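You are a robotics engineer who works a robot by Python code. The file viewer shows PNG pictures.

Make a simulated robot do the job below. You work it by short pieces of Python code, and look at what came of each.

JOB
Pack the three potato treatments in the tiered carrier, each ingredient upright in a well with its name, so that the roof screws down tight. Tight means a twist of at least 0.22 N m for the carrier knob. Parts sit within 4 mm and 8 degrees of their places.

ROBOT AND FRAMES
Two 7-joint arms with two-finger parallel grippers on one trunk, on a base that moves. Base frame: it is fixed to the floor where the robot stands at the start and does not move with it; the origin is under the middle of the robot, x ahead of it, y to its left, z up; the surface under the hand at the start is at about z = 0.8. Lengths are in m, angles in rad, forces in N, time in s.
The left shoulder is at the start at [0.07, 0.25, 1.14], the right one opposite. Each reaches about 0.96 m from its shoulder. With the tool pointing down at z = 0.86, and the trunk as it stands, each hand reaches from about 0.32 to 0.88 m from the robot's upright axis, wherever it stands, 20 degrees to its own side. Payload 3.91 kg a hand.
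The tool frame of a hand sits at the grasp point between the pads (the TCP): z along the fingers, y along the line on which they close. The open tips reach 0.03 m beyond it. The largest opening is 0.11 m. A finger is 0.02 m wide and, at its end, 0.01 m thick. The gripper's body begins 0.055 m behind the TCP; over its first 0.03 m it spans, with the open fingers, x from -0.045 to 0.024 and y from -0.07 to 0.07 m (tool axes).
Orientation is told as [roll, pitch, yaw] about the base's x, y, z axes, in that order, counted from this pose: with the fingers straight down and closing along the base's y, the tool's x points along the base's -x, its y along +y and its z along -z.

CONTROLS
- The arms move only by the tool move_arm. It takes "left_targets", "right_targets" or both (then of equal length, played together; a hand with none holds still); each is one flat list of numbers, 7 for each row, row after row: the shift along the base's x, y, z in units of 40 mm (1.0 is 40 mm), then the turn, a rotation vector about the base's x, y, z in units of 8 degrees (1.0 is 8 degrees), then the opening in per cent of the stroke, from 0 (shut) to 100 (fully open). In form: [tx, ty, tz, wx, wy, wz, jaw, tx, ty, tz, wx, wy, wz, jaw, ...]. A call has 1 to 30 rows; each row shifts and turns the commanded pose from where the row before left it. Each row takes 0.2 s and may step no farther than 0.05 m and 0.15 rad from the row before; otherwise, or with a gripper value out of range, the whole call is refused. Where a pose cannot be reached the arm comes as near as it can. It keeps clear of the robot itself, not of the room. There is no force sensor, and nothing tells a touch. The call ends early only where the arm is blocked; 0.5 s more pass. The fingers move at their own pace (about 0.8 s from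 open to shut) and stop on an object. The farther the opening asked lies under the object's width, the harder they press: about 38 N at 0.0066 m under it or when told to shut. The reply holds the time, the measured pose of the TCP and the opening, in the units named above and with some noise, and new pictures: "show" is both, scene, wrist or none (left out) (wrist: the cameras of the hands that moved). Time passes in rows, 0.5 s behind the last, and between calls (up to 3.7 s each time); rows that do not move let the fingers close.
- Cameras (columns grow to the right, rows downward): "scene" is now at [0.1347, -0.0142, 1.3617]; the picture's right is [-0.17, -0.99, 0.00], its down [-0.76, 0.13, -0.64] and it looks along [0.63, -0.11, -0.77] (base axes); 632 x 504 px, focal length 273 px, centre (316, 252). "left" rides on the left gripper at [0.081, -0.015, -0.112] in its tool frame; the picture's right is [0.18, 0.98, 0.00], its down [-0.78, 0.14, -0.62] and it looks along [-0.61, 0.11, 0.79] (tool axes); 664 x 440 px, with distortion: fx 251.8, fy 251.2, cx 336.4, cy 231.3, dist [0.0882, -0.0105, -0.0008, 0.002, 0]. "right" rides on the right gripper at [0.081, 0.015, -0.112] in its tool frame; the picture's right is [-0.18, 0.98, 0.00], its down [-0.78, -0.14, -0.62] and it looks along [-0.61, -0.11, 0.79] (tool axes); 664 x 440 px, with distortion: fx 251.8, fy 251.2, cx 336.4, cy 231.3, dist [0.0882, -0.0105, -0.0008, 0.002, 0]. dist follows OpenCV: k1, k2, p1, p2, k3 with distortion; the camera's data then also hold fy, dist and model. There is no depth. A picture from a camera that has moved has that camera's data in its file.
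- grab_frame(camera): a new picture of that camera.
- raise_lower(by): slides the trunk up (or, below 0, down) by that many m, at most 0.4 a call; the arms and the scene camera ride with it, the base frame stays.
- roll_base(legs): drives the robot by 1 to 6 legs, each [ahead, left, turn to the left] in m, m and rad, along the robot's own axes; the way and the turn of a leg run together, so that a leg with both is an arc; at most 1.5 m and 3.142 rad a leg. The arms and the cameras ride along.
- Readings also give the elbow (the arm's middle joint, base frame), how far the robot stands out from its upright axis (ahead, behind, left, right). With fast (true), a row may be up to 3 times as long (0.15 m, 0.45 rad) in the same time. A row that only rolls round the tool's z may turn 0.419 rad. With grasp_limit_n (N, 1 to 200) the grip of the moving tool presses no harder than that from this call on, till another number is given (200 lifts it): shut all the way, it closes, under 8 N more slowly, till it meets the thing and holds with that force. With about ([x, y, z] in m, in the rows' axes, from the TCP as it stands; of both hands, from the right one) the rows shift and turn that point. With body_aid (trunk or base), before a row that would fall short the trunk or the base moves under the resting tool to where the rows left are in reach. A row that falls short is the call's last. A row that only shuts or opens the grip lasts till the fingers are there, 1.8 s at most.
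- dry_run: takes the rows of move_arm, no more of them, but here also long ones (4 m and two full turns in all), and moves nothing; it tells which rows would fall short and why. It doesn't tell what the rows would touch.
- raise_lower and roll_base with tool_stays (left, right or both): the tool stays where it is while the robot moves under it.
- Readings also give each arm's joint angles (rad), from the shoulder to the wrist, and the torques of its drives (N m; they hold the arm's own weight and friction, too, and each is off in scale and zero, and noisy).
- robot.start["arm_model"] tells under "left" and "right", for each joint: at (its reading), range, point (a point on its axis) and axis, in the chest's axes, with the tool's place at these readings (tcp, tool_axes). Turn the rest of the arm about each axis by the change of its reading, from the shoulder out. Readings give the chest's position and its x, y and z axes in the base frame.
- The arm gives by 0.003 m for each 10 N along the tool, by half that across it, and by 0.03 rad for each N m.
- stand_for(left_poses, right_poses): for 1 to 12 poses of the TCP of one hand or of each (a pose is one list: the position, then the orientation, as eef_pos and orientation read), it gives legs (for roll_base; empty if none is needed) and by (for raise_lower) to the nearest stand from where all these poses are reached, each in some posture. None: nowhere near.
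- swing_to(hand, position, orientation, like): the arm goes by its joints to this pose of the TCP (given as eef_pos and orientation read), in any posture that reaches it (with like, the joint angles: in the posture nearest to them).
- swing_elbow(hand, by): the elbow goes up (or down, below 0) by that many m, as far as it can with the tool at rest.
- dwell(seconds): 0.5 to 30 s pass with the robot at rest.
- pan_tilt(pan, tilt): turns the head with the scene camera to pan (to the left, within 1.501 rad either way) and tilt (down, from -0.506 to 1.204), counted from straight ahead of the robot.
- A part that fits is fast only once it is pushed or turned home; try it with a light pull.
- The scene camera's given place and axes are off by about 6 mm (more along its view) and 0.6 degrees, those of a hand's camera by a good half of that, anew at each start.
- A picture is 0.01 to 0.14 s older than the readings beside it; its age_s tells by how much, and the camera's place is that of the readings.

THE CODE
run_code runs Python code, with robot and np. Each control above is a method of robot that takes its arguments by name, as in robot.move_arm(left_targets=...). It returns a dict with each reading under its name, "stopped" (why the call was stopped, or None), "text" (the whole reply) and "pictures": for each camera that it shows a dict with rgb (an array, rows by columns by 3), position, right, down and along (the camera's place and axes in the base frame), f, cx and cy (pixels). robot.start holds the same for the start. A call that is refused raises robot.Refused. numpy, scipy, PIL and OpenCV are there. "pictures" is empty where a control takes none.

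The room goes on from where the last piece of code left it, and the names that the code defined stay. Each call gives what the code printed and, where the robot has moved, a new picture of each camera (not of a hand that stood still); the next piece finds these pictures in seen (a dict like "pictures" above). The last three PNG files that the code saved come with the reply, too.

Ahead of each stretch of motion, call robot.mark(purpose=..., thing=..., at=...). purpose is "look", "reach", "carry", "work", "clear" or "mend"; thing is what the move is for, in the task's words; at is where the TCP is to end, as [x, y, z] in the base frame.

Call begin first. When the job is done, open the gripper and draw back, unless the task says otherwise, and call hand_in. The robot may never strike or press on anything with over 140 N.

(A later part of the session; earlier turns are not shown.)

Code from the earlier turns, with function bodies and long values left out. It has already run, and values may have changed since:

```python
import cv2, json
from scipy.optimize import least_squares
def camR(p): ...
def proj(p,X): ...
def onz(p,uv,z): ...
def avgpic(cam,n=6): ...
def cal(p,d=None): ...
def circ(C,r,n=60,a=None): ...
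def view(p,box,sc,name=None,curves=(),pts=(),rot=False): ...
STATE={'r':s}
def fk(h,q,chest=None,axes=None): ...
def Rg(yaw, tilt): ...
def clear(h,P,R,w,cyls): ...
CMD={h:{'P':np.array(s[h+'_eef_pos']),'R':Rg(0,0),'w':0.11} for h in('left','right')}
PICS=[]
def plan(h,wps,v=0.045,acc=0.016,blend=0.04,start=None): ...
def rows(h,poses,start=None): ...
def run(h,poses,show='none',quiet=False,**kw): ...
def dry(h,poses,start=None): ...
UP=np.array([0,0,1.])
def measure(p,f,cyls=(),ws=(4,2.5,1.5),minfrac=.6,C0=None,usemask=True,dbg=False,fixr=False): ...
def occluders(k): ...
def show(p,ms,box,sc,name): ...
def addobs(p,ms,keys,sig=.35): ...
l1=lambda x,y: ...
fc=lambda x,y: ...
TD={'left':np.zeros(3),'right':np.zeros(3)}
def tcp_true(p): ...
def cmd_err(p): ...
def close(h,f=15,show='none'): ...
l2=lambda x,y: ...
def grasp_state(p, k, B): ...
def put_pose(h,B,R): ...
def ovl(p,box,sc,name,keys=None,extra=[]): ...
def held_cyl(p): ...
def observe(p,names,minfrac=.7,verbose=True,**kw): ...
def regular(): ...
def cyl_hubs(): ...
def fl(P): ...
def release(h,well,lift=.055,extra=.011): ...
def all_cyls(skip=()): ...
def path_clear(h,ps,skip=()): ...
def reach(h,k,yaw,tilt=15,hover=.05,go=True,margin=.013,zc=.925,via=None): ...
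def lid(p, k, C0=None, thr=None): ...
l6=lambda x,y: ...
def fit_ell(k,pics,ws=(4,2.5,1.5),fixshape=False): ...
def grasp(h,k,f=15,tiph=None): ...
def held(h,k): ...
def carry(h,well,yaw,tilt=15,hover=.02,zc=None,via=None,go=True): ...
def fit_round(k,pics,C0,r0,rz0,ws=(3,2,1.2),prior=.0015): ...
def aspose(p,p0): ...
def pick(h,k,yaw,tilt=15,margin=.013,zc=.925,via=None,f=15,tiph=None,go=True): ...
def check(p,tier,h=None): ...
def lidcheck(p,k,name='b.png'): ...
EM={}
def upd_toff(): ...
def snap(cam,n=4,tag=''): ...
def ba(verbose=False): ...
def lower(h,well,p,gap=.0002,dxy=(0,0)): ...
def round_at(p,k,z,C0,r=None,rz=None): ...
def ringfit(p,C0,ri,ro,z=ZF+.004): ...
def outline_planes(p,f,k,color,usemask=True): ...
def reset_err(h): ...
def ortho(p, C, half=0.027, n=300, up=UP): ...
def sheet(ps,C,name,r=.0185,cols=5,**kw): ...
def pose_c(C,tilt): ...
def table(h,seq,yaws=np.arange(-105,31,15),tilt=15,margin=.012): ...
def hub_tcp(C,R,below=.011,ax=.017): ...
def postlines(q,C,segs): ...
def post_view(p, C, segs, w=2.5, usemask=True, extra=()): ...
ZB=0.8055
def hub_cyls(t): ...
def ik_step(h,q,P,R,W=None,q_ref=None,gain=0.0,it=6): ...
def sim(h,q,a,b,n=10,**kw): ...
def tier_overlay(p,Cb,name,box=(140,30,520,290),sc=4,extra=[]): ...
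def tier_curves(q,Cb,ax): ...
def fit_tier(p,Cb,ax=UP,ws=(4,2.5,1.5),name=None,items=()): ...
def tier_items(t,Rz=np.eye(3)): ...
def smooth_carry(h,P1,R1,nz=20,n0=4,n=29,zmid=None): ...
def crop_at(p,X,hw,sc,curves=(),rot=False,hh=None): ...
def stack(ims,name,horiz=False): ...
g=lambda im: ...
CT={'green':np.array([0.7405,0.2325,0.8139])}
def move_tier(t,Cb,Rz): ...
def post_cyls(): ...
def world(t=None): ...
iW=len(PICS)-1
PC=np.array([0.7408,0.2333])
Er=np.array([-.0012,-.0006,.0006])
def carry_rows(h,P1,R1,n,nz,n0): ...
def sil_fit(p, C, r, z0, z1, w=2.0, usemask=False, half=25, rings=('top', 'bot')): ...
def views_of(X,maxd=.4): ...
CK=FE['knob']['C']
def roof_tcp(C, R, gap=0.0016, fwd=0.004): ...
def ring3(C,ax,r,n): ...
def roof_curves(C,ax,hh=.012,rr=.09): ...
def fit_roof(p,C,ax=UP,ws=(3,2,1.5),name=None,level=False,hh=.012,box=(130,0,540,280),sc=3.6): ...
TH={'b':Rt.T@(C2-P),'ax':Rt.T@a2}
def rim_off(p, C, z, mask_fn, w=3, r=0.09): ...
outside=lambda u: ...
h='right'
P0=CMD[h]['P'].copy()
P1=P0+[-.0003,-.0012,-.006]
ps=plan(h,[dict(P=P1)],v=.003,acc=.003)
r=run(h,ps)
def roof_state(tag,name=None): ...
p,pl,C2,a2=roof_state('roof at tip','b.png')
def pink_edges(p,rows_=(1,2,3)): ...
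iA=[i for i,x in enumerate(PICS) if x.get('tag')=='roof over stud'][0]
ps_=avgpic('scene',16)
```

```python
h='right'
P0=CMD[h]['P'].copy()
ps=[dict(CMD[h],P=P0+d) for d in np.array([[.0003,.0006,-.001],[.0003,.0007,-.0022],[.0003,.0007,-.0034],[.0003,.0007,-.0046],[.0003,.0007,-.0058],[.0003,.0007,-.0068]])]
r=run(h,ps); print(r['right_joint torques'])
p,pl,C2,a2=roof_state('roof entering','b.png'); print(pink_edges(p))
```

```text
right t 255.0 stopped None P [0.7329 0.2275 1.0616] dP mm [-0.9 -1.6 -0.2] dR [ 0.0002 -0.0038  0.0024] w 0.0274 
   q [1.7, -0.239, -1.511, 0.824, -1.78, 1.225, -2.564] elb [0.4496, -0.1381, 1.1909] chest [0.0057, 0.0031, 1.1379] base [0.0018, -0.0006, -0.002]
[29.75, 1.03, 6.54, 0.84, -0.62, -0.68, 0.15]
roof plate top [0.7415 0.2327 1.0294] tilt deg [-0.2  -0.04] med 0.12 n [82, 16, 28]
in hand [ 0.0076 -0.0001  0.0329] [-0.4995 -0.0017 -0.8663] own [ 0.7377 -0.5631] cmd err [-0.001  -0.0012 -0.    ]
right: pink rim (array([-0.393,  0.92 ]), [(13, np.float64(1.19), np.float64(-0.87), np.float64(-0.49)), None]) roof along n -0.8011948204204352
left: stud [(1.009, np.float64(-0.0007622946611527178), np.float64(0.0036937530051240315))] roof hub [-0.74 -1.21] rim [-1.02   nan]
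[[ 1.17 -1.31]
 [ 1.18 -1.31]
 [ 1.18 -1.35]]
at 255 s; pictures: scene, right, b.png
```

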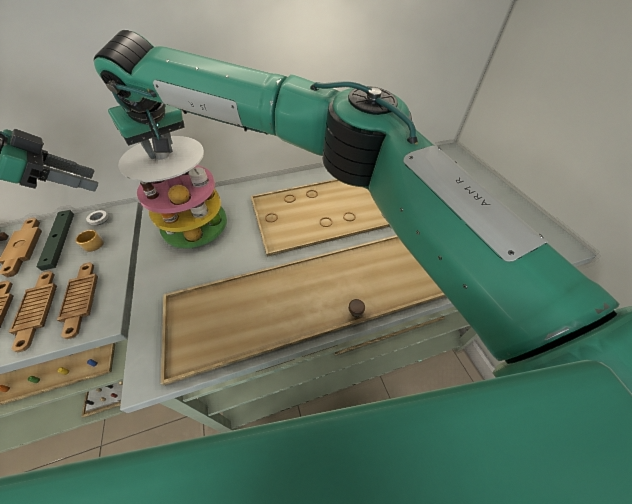

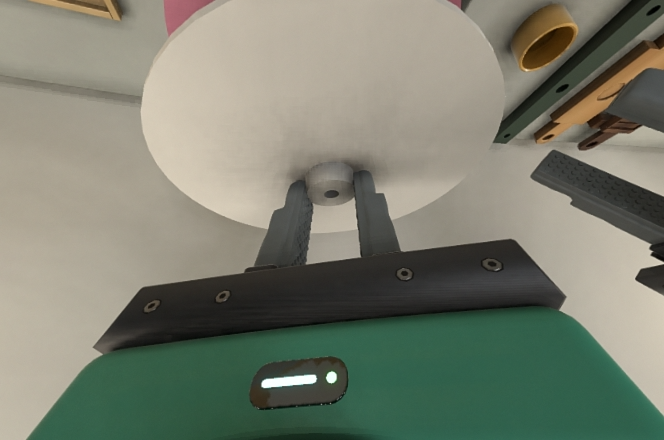

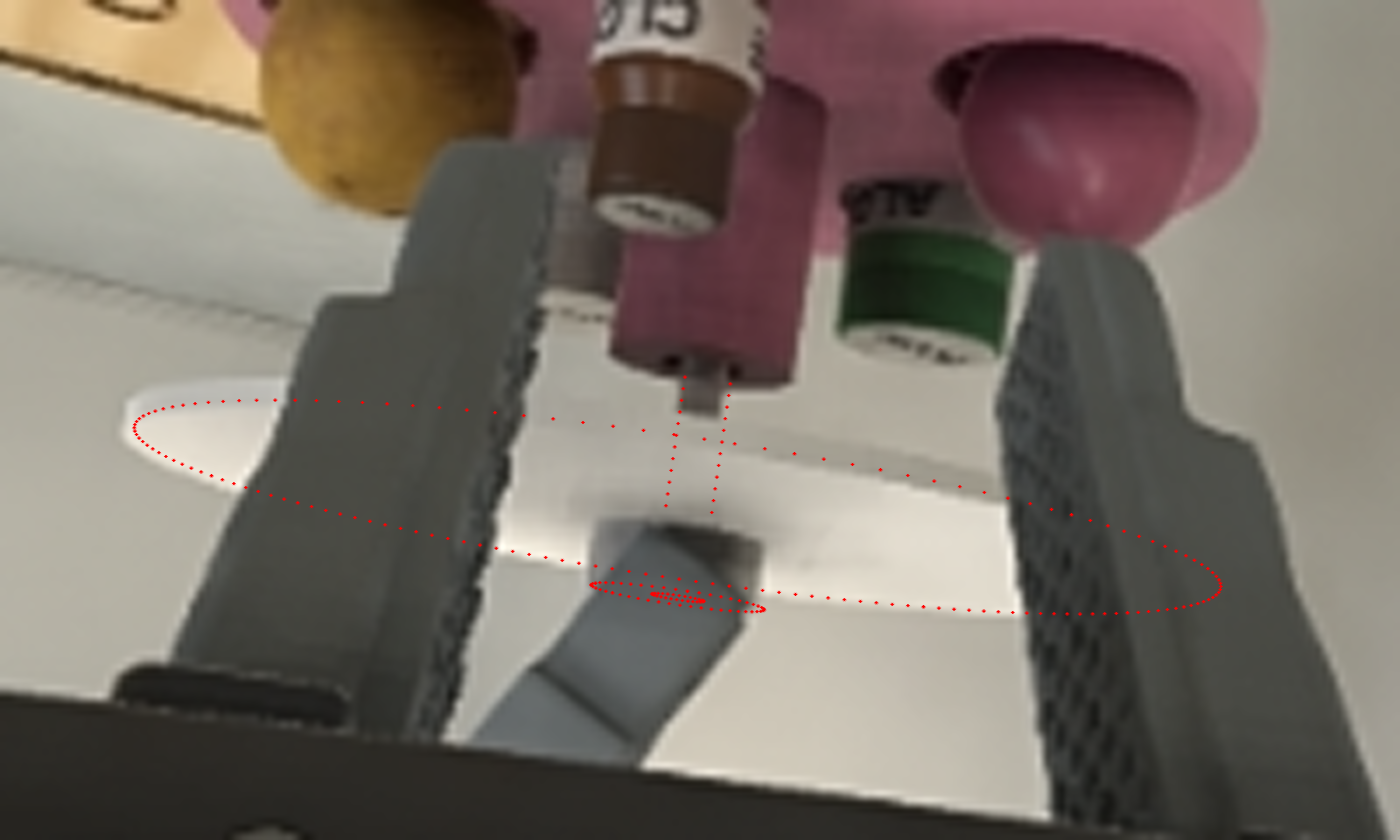

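```python
h='right'
P0=CMD[h]['P'].copy()
ps=plan(h,[dict(P=P0-UP*.0235,v=.005),dict(P=P0-UP*.0275,v=.002)],v=.005,acc=.003,blend=0)
r=run(h,ps); print(r['right_joint torques'])
p=snap('right',6,'roof down'); P,Rt=tcp_true(p); print(P+Rt@TH['b'],cmd_err(p))
C2,a2=fit_roof(p,P+Rt@TH['b'],Rt@TH['ax'],name='a.png',box=(270,130,400,250),sc=9); print('in hand',Rt.T@(C2-P),Rt.T@a2)
pl=snap('left',8,'roof down side'); view(pl,(220,100,430,280),6,'b.png',roof_curves(C2,a2)[:1],rot=True)
```

```text
right t 256.8 stopped None P [0.7332 0.227  1.0357] dP mm [-0.6 -2.1  1.4] dR [-0.0003 -0.0029  0.0034] w 0.0274 
   q [1.667, -0.234, -1.536, 0.841, -1.801, 1.196, -2.545] elb [0.4529, -0.1384, 1.1773] chest [0.0052, 0.0029, 1.138] base [0.0018, -0.0006, -0.002]
[28.04, -0.6, 5.64, 0.39, -0.43, -0.6, 0.22]
[0.7416 0.2324 1.0034] (array([-0.0009, -0.0015,  0.0015]), array([-0.0001, -0.0026,  0.0037]))
roof plate top [0.7416 0.2324 1.0034] tilt deg [-0.11 -0.11] med 0.12 n [81, 17, 17]
in hand [ 0.0076 -0.0001  0.0329] [-0.4996 -0.0022 -0.8662]
at 257 s; pictures: scene, right, a.png, b.png
```

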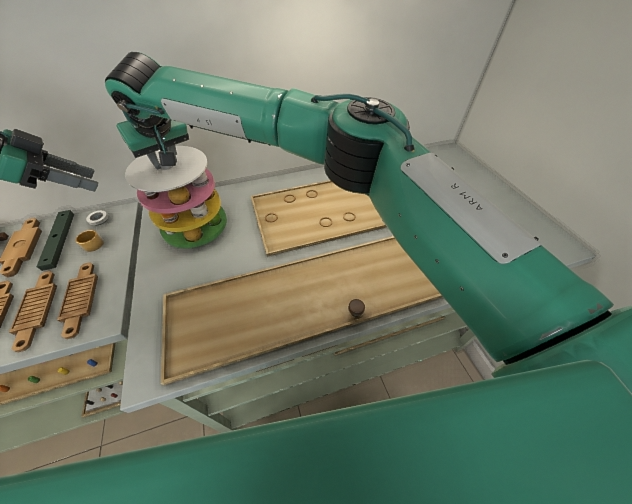

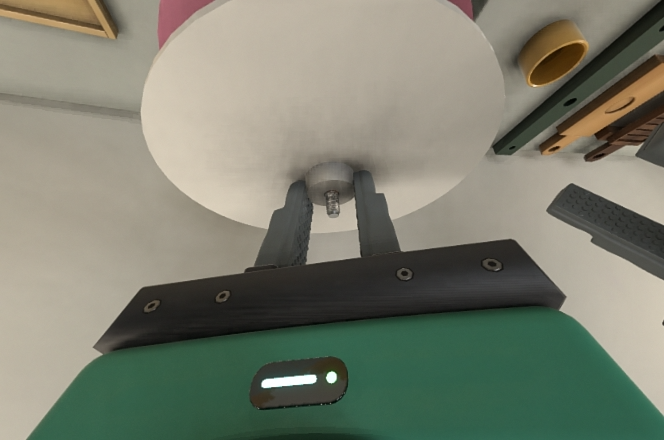

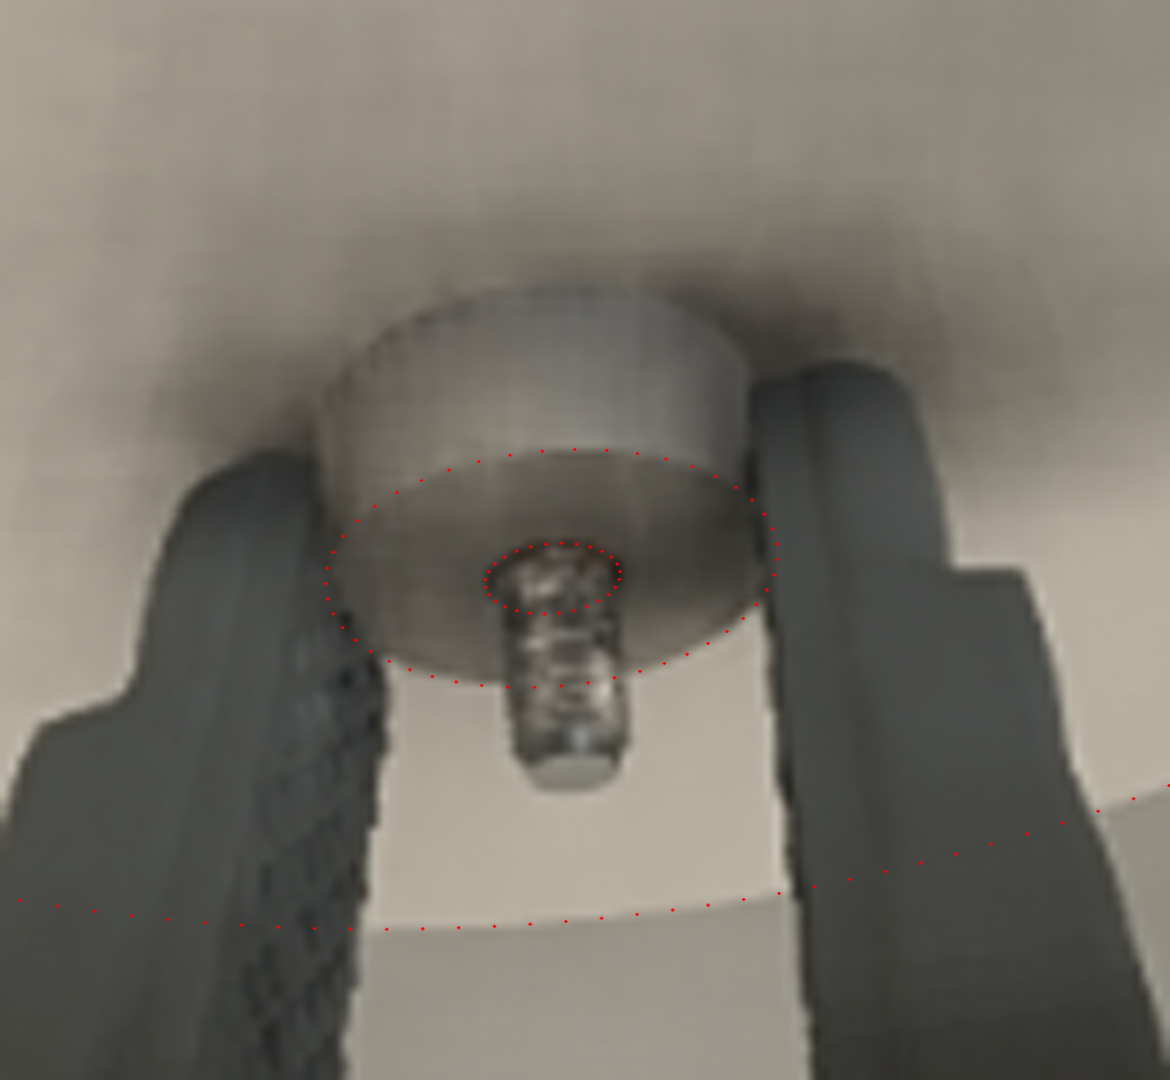

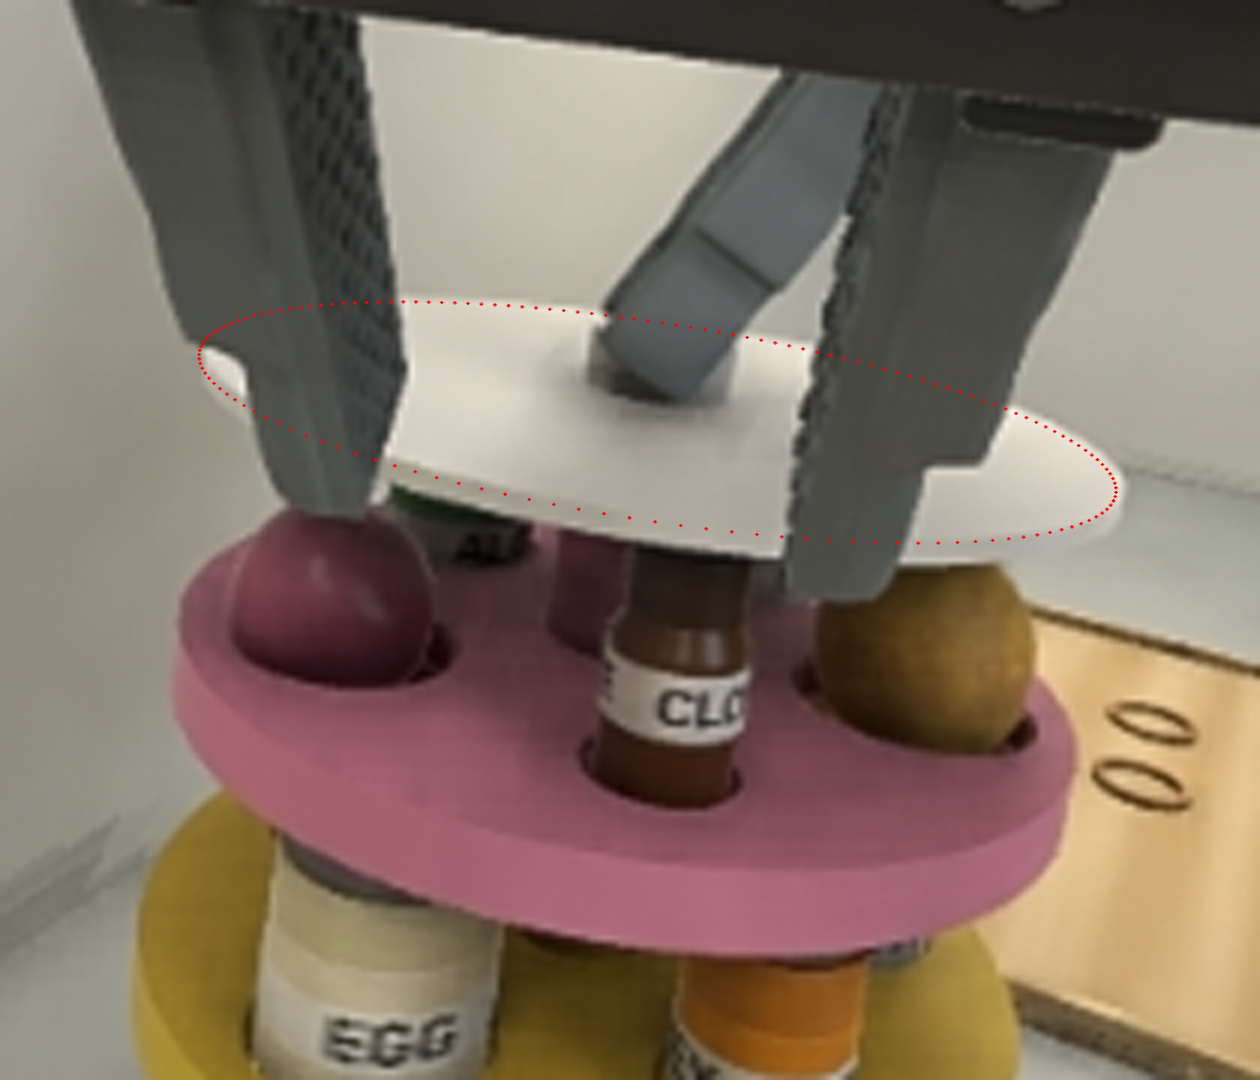

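```python
ROOF=C2.copy(); iRd=len(PICS)-2
print(TD,EM)
def knob_prof(par):
    rh,h0,h1,c,rs=par   # head radius, head bottom, top, edge rounding, stem radius
    t=np.linspace(0,np.pi/2,5)
    return [(rs,0.),(rs,h0),(rh,h0)]+[(rh-c+c*np.cos(a),h1-c+c*np.sin(a)) for a in t]
def knob_mask(q,B,ax,par,shape,ss=4,box=None):
    x0,y0,x1,y1=box; m=np.zeros(((y1-y0)*ss,(x1-x0)*ss),np.uint8); pr=knob_prof(par); ax=np.array(ax)/np.linalg.norm(ax)
    for part in (pr[:2],pr[2:]):
        X=np.vstack([ring3(B+ax*z,ax,r,72) for r,z in part]); u=(proj(q,X)-[x0,y0])*ss
        cv2.fillConvexPoly(m,cv2.convexHull(((u-.5)*16).round().astype(np.int32)),255,cv2.LINE_8,4)
    return m
def knob_outline(q,B,ax,par):
    pr=knob_prof(par); ax=np.array(ax)/np.linalg.norm(ax); out=[]
    for part in (pr[:2],pr[2:]):
        X=np.vstack([ring3(B+ax*z,ax,r,90) for r,z in part]); u=proj(q,X).astype(np.float32); idx=cv2.convexHull(u,returnPoints=False).ravel(); out.append(X[idx])
    return out
KP=[.0215,.020,.032,.003,.012]; KB=np.r_[CK[:2],ZB]
ims=[]
for i in (31,33,39,41,iW):
    pp=PICS[i]; ims.append(crop_at(pp,KB+UP*.02,60 if i!=iW else 25,5 if i!=iW else 12,knob_outline(cal(pp),KB,UP,KP),True))
stack(ims[:3],'a.png',True); stack(ims[3:],'b.png',True)
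```

```text
{'left': array([-0.0001,  0.0001, -0.0002]), 'right': array([-0.0003, -0.    , -0.    ])} {'left': array([-0.0017,  0.0018,  0.001 ]), 'right': array([-0.001 , -0.0007,  0.0005])}
at 257 s; pictures: a.png, b.png
```

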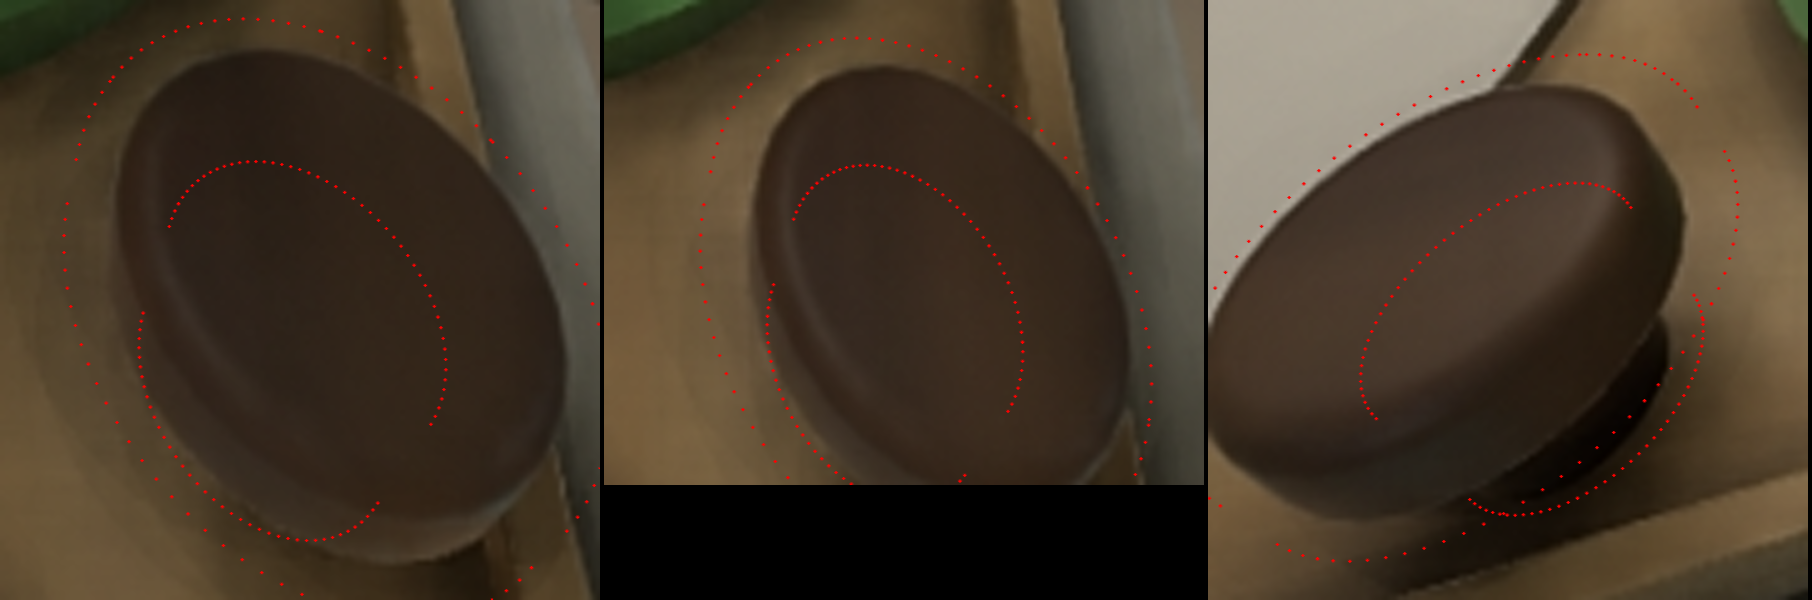

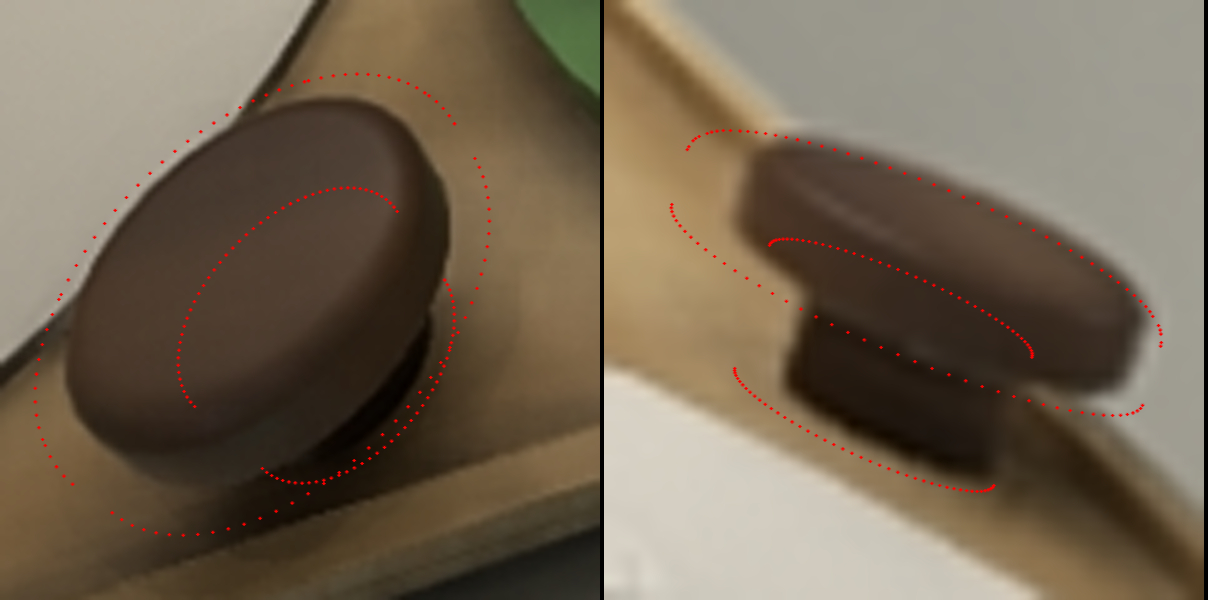

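```python
def poly_dist(U,poly):
    # signed distance of pixels U from a convex polygon (outside positive)
    A=poly; Bv=np.roll(poly,-1,0); E=Bv-A; L=np.linalg.norm(E,axis=1); k=L>1e-6; A=A[k];E=E[k]/L[k,None]; N=np.stack([E[:,1],-E[:,0]],1)
    if ((poly.mean(0)-A)*N).sum(1).mean()>0: N=-N
    return (U@N.T-(A*N).sum(1)).max(1)
def knob_polys(q,B,ax,par): return [proj(q,X) for X in knob_outline(q,B,ax,par)]
def resample(poly,step=1.5):
    P_=np.vstack([poly,poly[:1]]); s=np.r_[0,np.cumsum(np.linalg.norm(np.diff(P_,axis=0),axis=1))]; t=np.arange(0,s[-1],step)
    return np.stack([np.interp(t,s,P_[:,0]),np.interp(t,s,P_[:,1])],1)
from scipy.ndimage import map_coordinates, gaussian_filter
def edge2d(p,U,w,thr=5):
    im=gaussian_filter(p['rgb'].astype(float),(.5,.5,0)); t=np.roll(U,-1,0)-np.roll(U,1,0); t/=np.linalg.norm(t,axis=1,keepdims=True); n=np.stack([t[:,1],-t[:,0]],1)
    s=np.arange(-w-1,w+1.01,.2); S=U[:,None]+s[None,:,None]*n[:,None]
    v=np.stack([map_coordinates(im[...,c],[S[...,1]-.5,S[...,0]-.5],order=3 if False else 1,mode='nearest') for c in range(3)],-1)
    g=np.linalg.norm(v[:,10:]-v[:,:-10],axis=2)/2; sc=s[5:-5]; k=g.argmax(1); gm=g.max(1)
    wt=np.clip(g-.7*gm[:,None],0,None)*(abs(sc[None]-sc[k][:,None])<1.2); off=(wt*sc).sum(1)/(wt.sum(1)+1e-9)
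    H,W=im.shape[:2]; ok=(gm>thr)&(k>0)&(k<len(sc)-1)&(U[:,0]>4)&(U[:,0]<W-4)&(U[:,1]>4)&(U[:,1]<H-4)
    return U+off[:,None]*n,ok
def knob_edges(p,B,ax,par,w,mask=None):
    q=cal(p); ps2=knob_polys(q,B,ax,par); out=[]
    for j in (0,1):
        U=resample(ps2[j]); uv,ok=edge2d(p,U,w); ok&=poly_dist(U,ps2[1-j])>1.5
        if mask is not None: ok&=mask(U)
        out.append(uv[ok])
    return out
ids=(31,32,33,39,40,41); v=np.r_[CK[:2],.018,.020,.032,.003,.010]
for w in (6,3,2,1.5):
    E=[knob_edges(PICS[i],np.r_[v[:2],ZB],UP,v[2:],w) for i in ids]
    def f(v): return np.concatenate([poly_dist(e,pl_) for i,Ei in zip(ids,E) for e,pl_ in zip(Ei,knob_polys(cal(PICS[i]),np.r_[v[:2],ZB],UP,v[2:])) if len(e)])
    o=least_squares(f,v,loss='cauchy',f_scale=.5,x_scale=.001,diff_step=1e-4); v=o.x
    print(v.round(5),np.median(abs(o.fun)).round(2))
KP=v[2:].copy(); KB=np.r_[v[:2],ZB]
ims=[]
for i in (32,40,iW):
    pp=PICS[i]; ims.append(crop_at(pp,KB+UP*.022,70 if i!=iW else 25,4.5 if i!=iW else 12,knob_outline(cal(pp),KB,UP,KP),True))
stack(ims,'a.png',True)
```

```text
[ 0.3949 -0.1506  0.0177  0.022   0.0348  0.003   0.009 ] 0.4
[ 0.3949 -0.1506  0.0177  0.022   0.0347  0.0027  0.009 ] 0.35
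[ 0.3949 -0.1506  0.0177  0.022   0.0348  0.0029  0.009 ] 0.31
[ 0.3949 -0.1506  0.0177  0.022   0.0347  0.0028  0.009 ] 0.28
at 257 s; pictures: a.png
```

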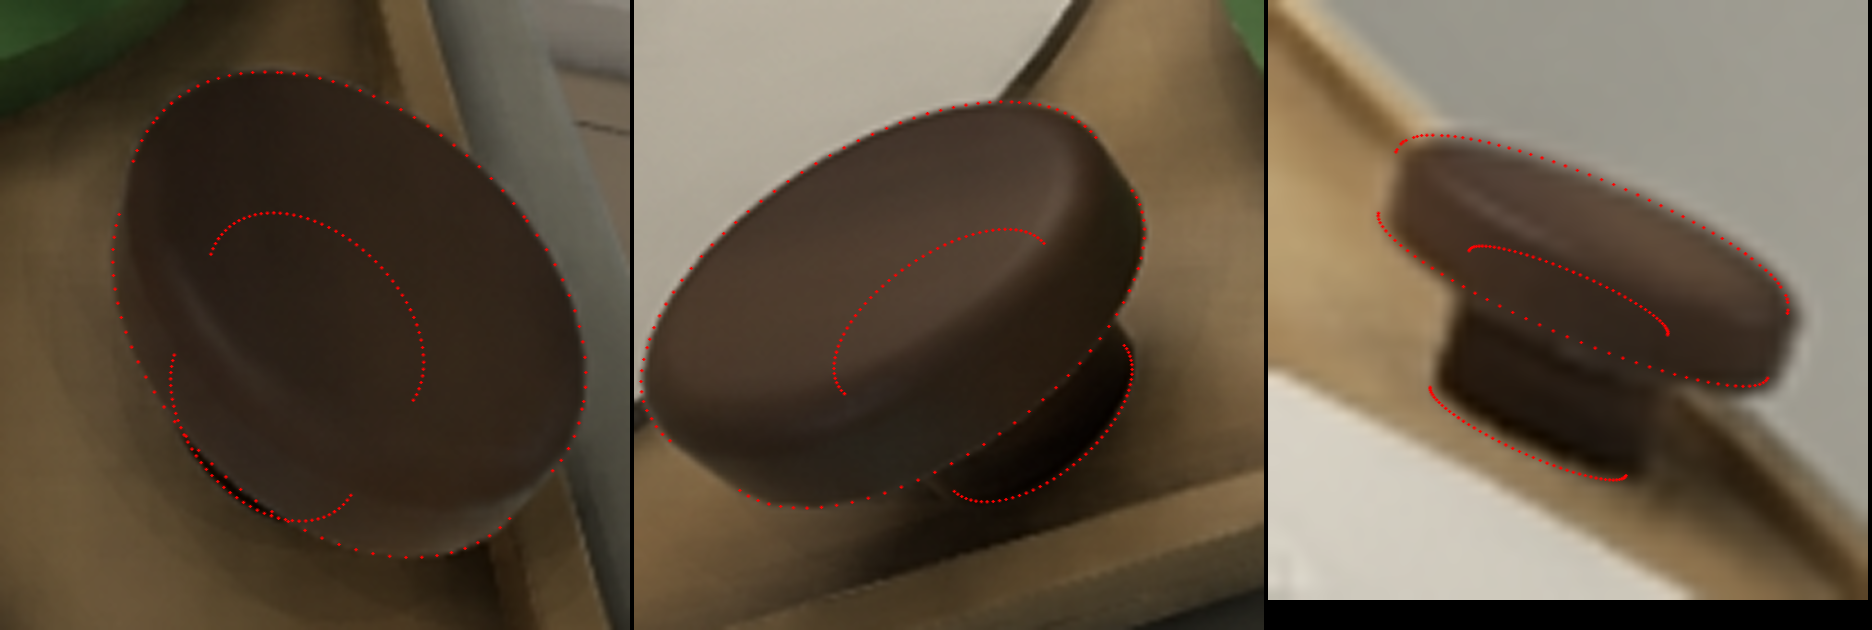

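```python
h='left'; q0=np.array(STATE['r']['left_joint angles'])
Gk=np.r_[KB[:2],0.851]
for yaw in (-30,0,20):
    Rk=Rg(yaw,0); w1=dict(P=np.array([.52,.22,1.03]),R=Rg((-65+yaw)/2,25)); w2=dict(P=Gk+UP*.05,R=Rk)
    q=sim(h,q0,CMD[h],w1); q=sim(h,q,w1,w2); q=sim(h,q,w2,dict(P=Gk,R=Rk)); print('pick',yaw,q.round(2),fk(h,q)[2][3].round(3))
    for up in (0,.1,.2):
        Pp=np.r_[PC,1.08-up]; a=dict(P=Gk,R=Rk); b=dict(P=(Gk+Pp)/2+UP*.08,R=Rg((yaw+130)/2,0)); c=dict(P=Pp,R=Rg(130,0))
        q1=sim(h,q,a,b); q1=sim(h,q1,b,c); print('    up',up,q1.round(2),(fk(h,q1)[2][3]+UP*up).round(3))
h='right'; q0=np.array(STATE['r']['right_joint angles'])
for P_,yaw,tilt in [((.66,-.02,1.06),55,45),((.68,-.08,1.06),55,45),((.62,-.1,1.06),50,45),((.70,-.12,1.06),55,48)]:
    b=dict(P=np.array(P_),R=Rg(yaw,tilt)); q=sim(h,q0,CMD[h],b,n=20); F=fk(h,q)
    cam=F[0]+F[1]@np.array([.081,.015,-.112]); d=np.r_[PC,1.025]-cam; dl=F[1].T@d; A_=np.array([[-.18,.98,0],[-.78,-.14,-.62],[-.61,-.11,.79]])@dl
    print(P_,yaw,q.round(2),'elbow',F[2][3].round(2),'wrist',F[2][5].round(2),'cam',cam.round(2),'dist',np.linalg.norm(d).round(2),'px',(252*A_[:2]/A_[2]+[336,231]).round())
```

```text
pick -30 [ 1.24 -0.05 -1.53  1.74  1.25 -1.68  1.24] [0.448 0.215 1.008]
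    up 0 [ 1.55  0.44 -1.11  1.07  1.32 -1.95  2.85] [0.441 0.406 1.137]
    up 0.1 [ 1.39  0.47 -1.12  1.13  1.25 -1.83  2.86] [0.432 0.417 1.18 ]
    up 0.2 [ 1.25  0.46 -1.13  1.12  1.18 -1.7   2.84] [0.421 0.416 1.23 ]
pick 0 [ 1.19 -0.05 -1.5   1.74  1.21 -1.72  1.75] [0.442 0.214 0.992]
    up 0 [ 1.52  0.42 -1.06  1.07  1.27 -1.98  2.84] [0.442 0.402 1.129]
    up 0.1 [ 1.37  0.46 -1.07  1.13  1.22 -1.85  2.85] [0.432 0.414 1.173]
    up 0.2 [ 1.24  0.46 -1.1   1.12  1.16 -1.71  2.83] [0.42  0.414 1.226]
pick 20 [ 1.16 -0.05 -1.46  1.74  1.18 -1.76  2.08] [0.436 0.212 0.979]
    up 0 [ 1.53  0.43 -1.06  1.07  1.28 -1.97  2.84] [0.442 0.403 1.13 ]
    up 0.1 [ 1.36  0.45 -1.04  1.13  1.2  -1.87  2.85] [0.432 0.412 1.169]
    up 0.2 [ 1.23  0.45 -1.08  1.12  1.14 -1.72  2.83] [0.42  0.412 1.222]
(0.66, -0.02, 1.06) 55 [ 1.57  0.6  -1.43  1.74 -1.71  0.94 -2.92] elbow [ 0.41 -0.46  1.14] wrist [ 0.58 -0.13  1.19] cam [ 0.57 -0.12  1.08] dist 0.4 px [405. 217.]
(0.68, -0.08, 1.06) 55 [ 1.55  0.7  -1.4   1.7  -1.61  0.95 -3.  ] elbow [ 0.39 -0.49  1.14] wrist [ 0.6  -0.19  1.19] cam [ 0.58 -0.18  1.08] dist 0.44 px [442. 209.]
(0.62, -0.1, 1.06) 50 [ 1.59  0.82 -1.45  1.94 -1.73  0.94 -2.83] elbow [ 0.36 -0.53  1.15] wrist [ 0.53 -0.2   1.19] cam [ 0.52 -0.19  1.08] dist 0.48 px [422. 221.]
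(0.7, -0.12, 1.06) 55 [ 1.51  0.76 -1.36  1.66 -1.54  0.9  -3.  ] elbow [ 0.37 -0.51  1.13] wrist [ 0.62 -0.24  1.19] cam [ 0.6  -0.21  1.08] dist 0.47 px [477. 180.]
at 257 s; pictures: none, as the robot has not moved
```

```python
h='left'
for up in (0,.1,.2):
    Pp=np.r_[PC,1.08-up]
    W=[dict(P=np.array([.52,.22,1.03]),R=Rg(-40,25),w=.05),dict(P=Gk+UP*.05,R=Rg(-10,0),w=.05),dict(P=Gk,R=Rg(-10,0),w=.05),dict(P=(Gk+Pp)/2+UP*.08,R=Rg(60,0),w=.05),dict(P=Pp,R=Rg(130,0),w=.05)]
    W+=[dict(P=Pp-UP*.02,R=Rg(y,0),w=.05) for y in range(130,-201,-55)]
    print(up); dry(h,W)
print(robot.grab_frame(camera='left')['text'])
```

```text
0
12 left hand would fall short: row 2, 3, 4, 5, 6, 7, 8, 9, 10, 11, 12 (row 2: the arm would meet the other arm; short by 0.092 m and 0.14 rad; the last pose is in reach with the trunk moved by -0.1 m; with body_aid the robot looks for a place from which the rows are in reach)
0.1
12 left hand would fall short: row 2, 3, 4, 5, 6, 7, 8, 9, 10, 11, 12 (row 2: the arm would meet the other arm; short by 0.092 m and 0.14 rad; the last pose is in reach with the trunk moved by -0.2 m; with body_aid the robot looks for a place from which the rows are in reach)
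0.2
12 left hand would fall short: row 2, 3, 4, 5, 6, 7, 8, 9, 10, 11, 12 (row 2: the arm would meet the other arm; short by 0.092 m and 0.14 rad; the last pose is in reach with the trunk moved by 0.1 m; with body_aid the robot looks for a place from which the rows are in reach)
taken
at 257 s; pictures: scene
```

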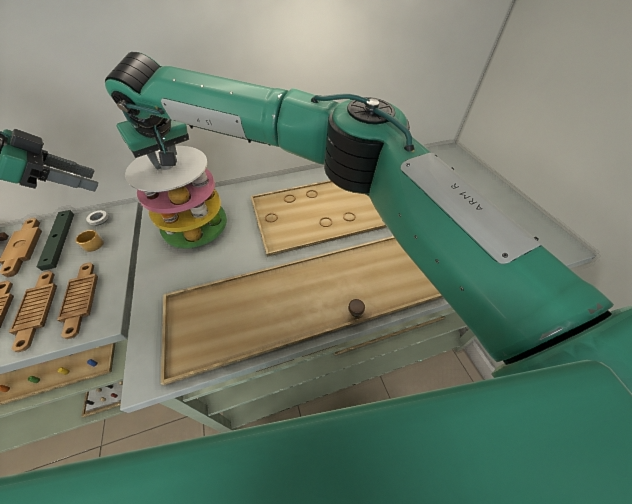

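```python
def dry2(L,R_):
    r=robot.dry_run(left_targets=rows('left',L),right_targets=rows('right',R_)); print(len(L),r['text']); return r
for up in (0,.1,.2):
    Pp=np.r_[PC,1.08-up]
    W=[dict(CMD['left']),dict(P=np.array([.52,.22,1.03]),R=Rg(-40,25),w=.05),dict(P=Gk+UP*.05,R=Rg(-10,0),w=.05),dict(P=Gk,R=Rg(-10,0),w=.05),dict(P=(Gk+Pp)/2+UP*.08,R=Rg(60,0),w=.05),dict(P=Pp,R=Rg(130,0),w=.05)]
    W+=[dict(P=Pp-UP*.02,R=Rg(y,0),w=.05) for y in range(130,-201,-55)]
    Rw=dict(P=np.array([.70,-.10,1.06-up]),R=Rg(48,45),w=.044)
    print(up); dry2(W,[Rw]*len(W))
```

```text
0
13 every row is in reach
0.1
13 every row is in reach
0.2
13 every row is in reach
at 257 s; pictures: scene
```

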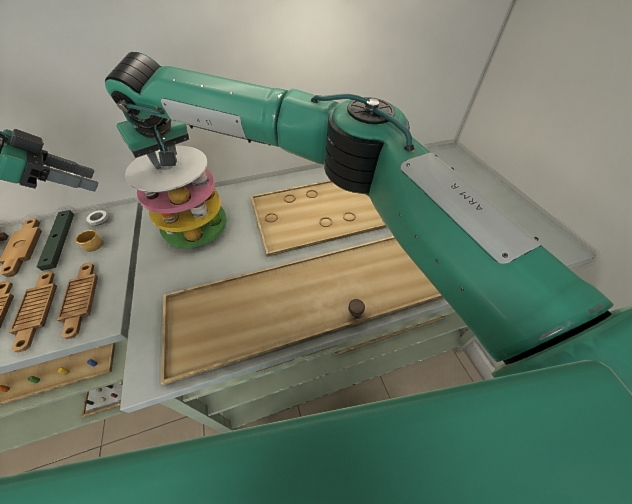

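```python
h='right'; RISE=0.15
R0=CMD[h]['R']; P0=CMD[h]['P']+[0,0,.0008]
Pw=np.array([.70,-.07,1.065-RISE]); Rw=Rg(46,45)
cam=Pw+UP*RISE+Rw@np.array([.081,.015,-.112])
for z in (.82,1.003,1.03,1.065):
    dl=Rw.T@(np.r_[PC,z]-cam); A_=np.array([[-.18,.98,0],[-.78,-.14,-.62],[-.61,-.11,.79]])@dl; print(z,(252*A_[:2]/A_[2]+[336,231]).round())
rel=[dict(P=P0,R=R0,w=0.044)]
save=dict(CMD[h]); CMD[h]=dict(rel[-1])
A=P0-R0[:,2]*0.05
ps=plan(h,[dict(P=A,v=.018),dict(P=np.array([.70,.07,1.06]),R=Rg(38,38),v=.042),dict(P=Pw,R=Rw,v=.042)],v=.042,acc=.008,blend=.05)
CMD[h]=save
W_=world(); W_['roof_hub']=(PC,.015,.8,1.016); W_['roof']=(PC,.09,.999,1.0035)
cl=[(round(float(clear(h,p_['P']+Er,p_['R'],p_['w'],W_)[0]),3)) for p_ in ps]; print(cl)
d=dry(h,rel+ps); assert 'every row' in d['text'] and min(cl)>=.002
robot.mark(purpose='clear',thing='roof',at=fl(Pw))
r=run(h,rel)
p=snap('right',6,'roof released'); iRr=len(PICS)-1; C2,a2=fit_roof(p,ROOF,name='a.png',box=(270,130,400,250),sc=9)
r=run(h,ps)
p=snap('right',10,'right waits low'); iRw=len(PICS)-1
pl=snap('left',12,'roof on'); iLr=len(PICS)-1
view(pl,(220,0,440,270),5,'b.png',rot=True); view(p,(340,130,600,330),5,'c.png',rot=True)
```

```text
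0.82 [449.  75.]
1.003 [472. 188.]
1.03 [476. 206.]
1.065 [481. 230.]
[0.006, 0.01, 0.018, 0.026, 0.039, 0.035, 0.038, 0.053, 0.076, 0.106, 0.128, 0.148, 0.164, 0.166, 0.164]
16 every row is in reach
right t 257.5 stopped None P [0.7318 0.2288 1.0343] dP mm [-2.  -0.3 -0.8] dR [-0.0008 -0.0021  0.0044] w 0.0443 
   q [1.665, -0.236, -1.536, 0.838, -1.799, 1.196, -2.546] elb [0.4519, -0.1396, 1.1759] chest [0.0056, 0.003, 1.1379] base [0.0018, -0.0006, -0.002]
roof plate top [0.7411 0.2333 1.0031] tilt deg [ 0.01 -0.03] med 0.11 n [78, 17, 17]
right t 261.7 stopped None P [ 0.6989 -0.0732  0.9145] dP mm [-1.1 -3.2 -0.5] dR [-0.0061 -0.      0.0039] w 0.0443 
   q [1.414, 0.651, -1.58, 1.682, -1.96, 0.726, -2.793] elb [0.3937, -0.4797, 1.0879] chest [0.005, 0.0011, 1.1382] base [0.0018, -0.0006, -0.002]
at 262 s; pictures: scene, right, a.png, b.png, c.png
```

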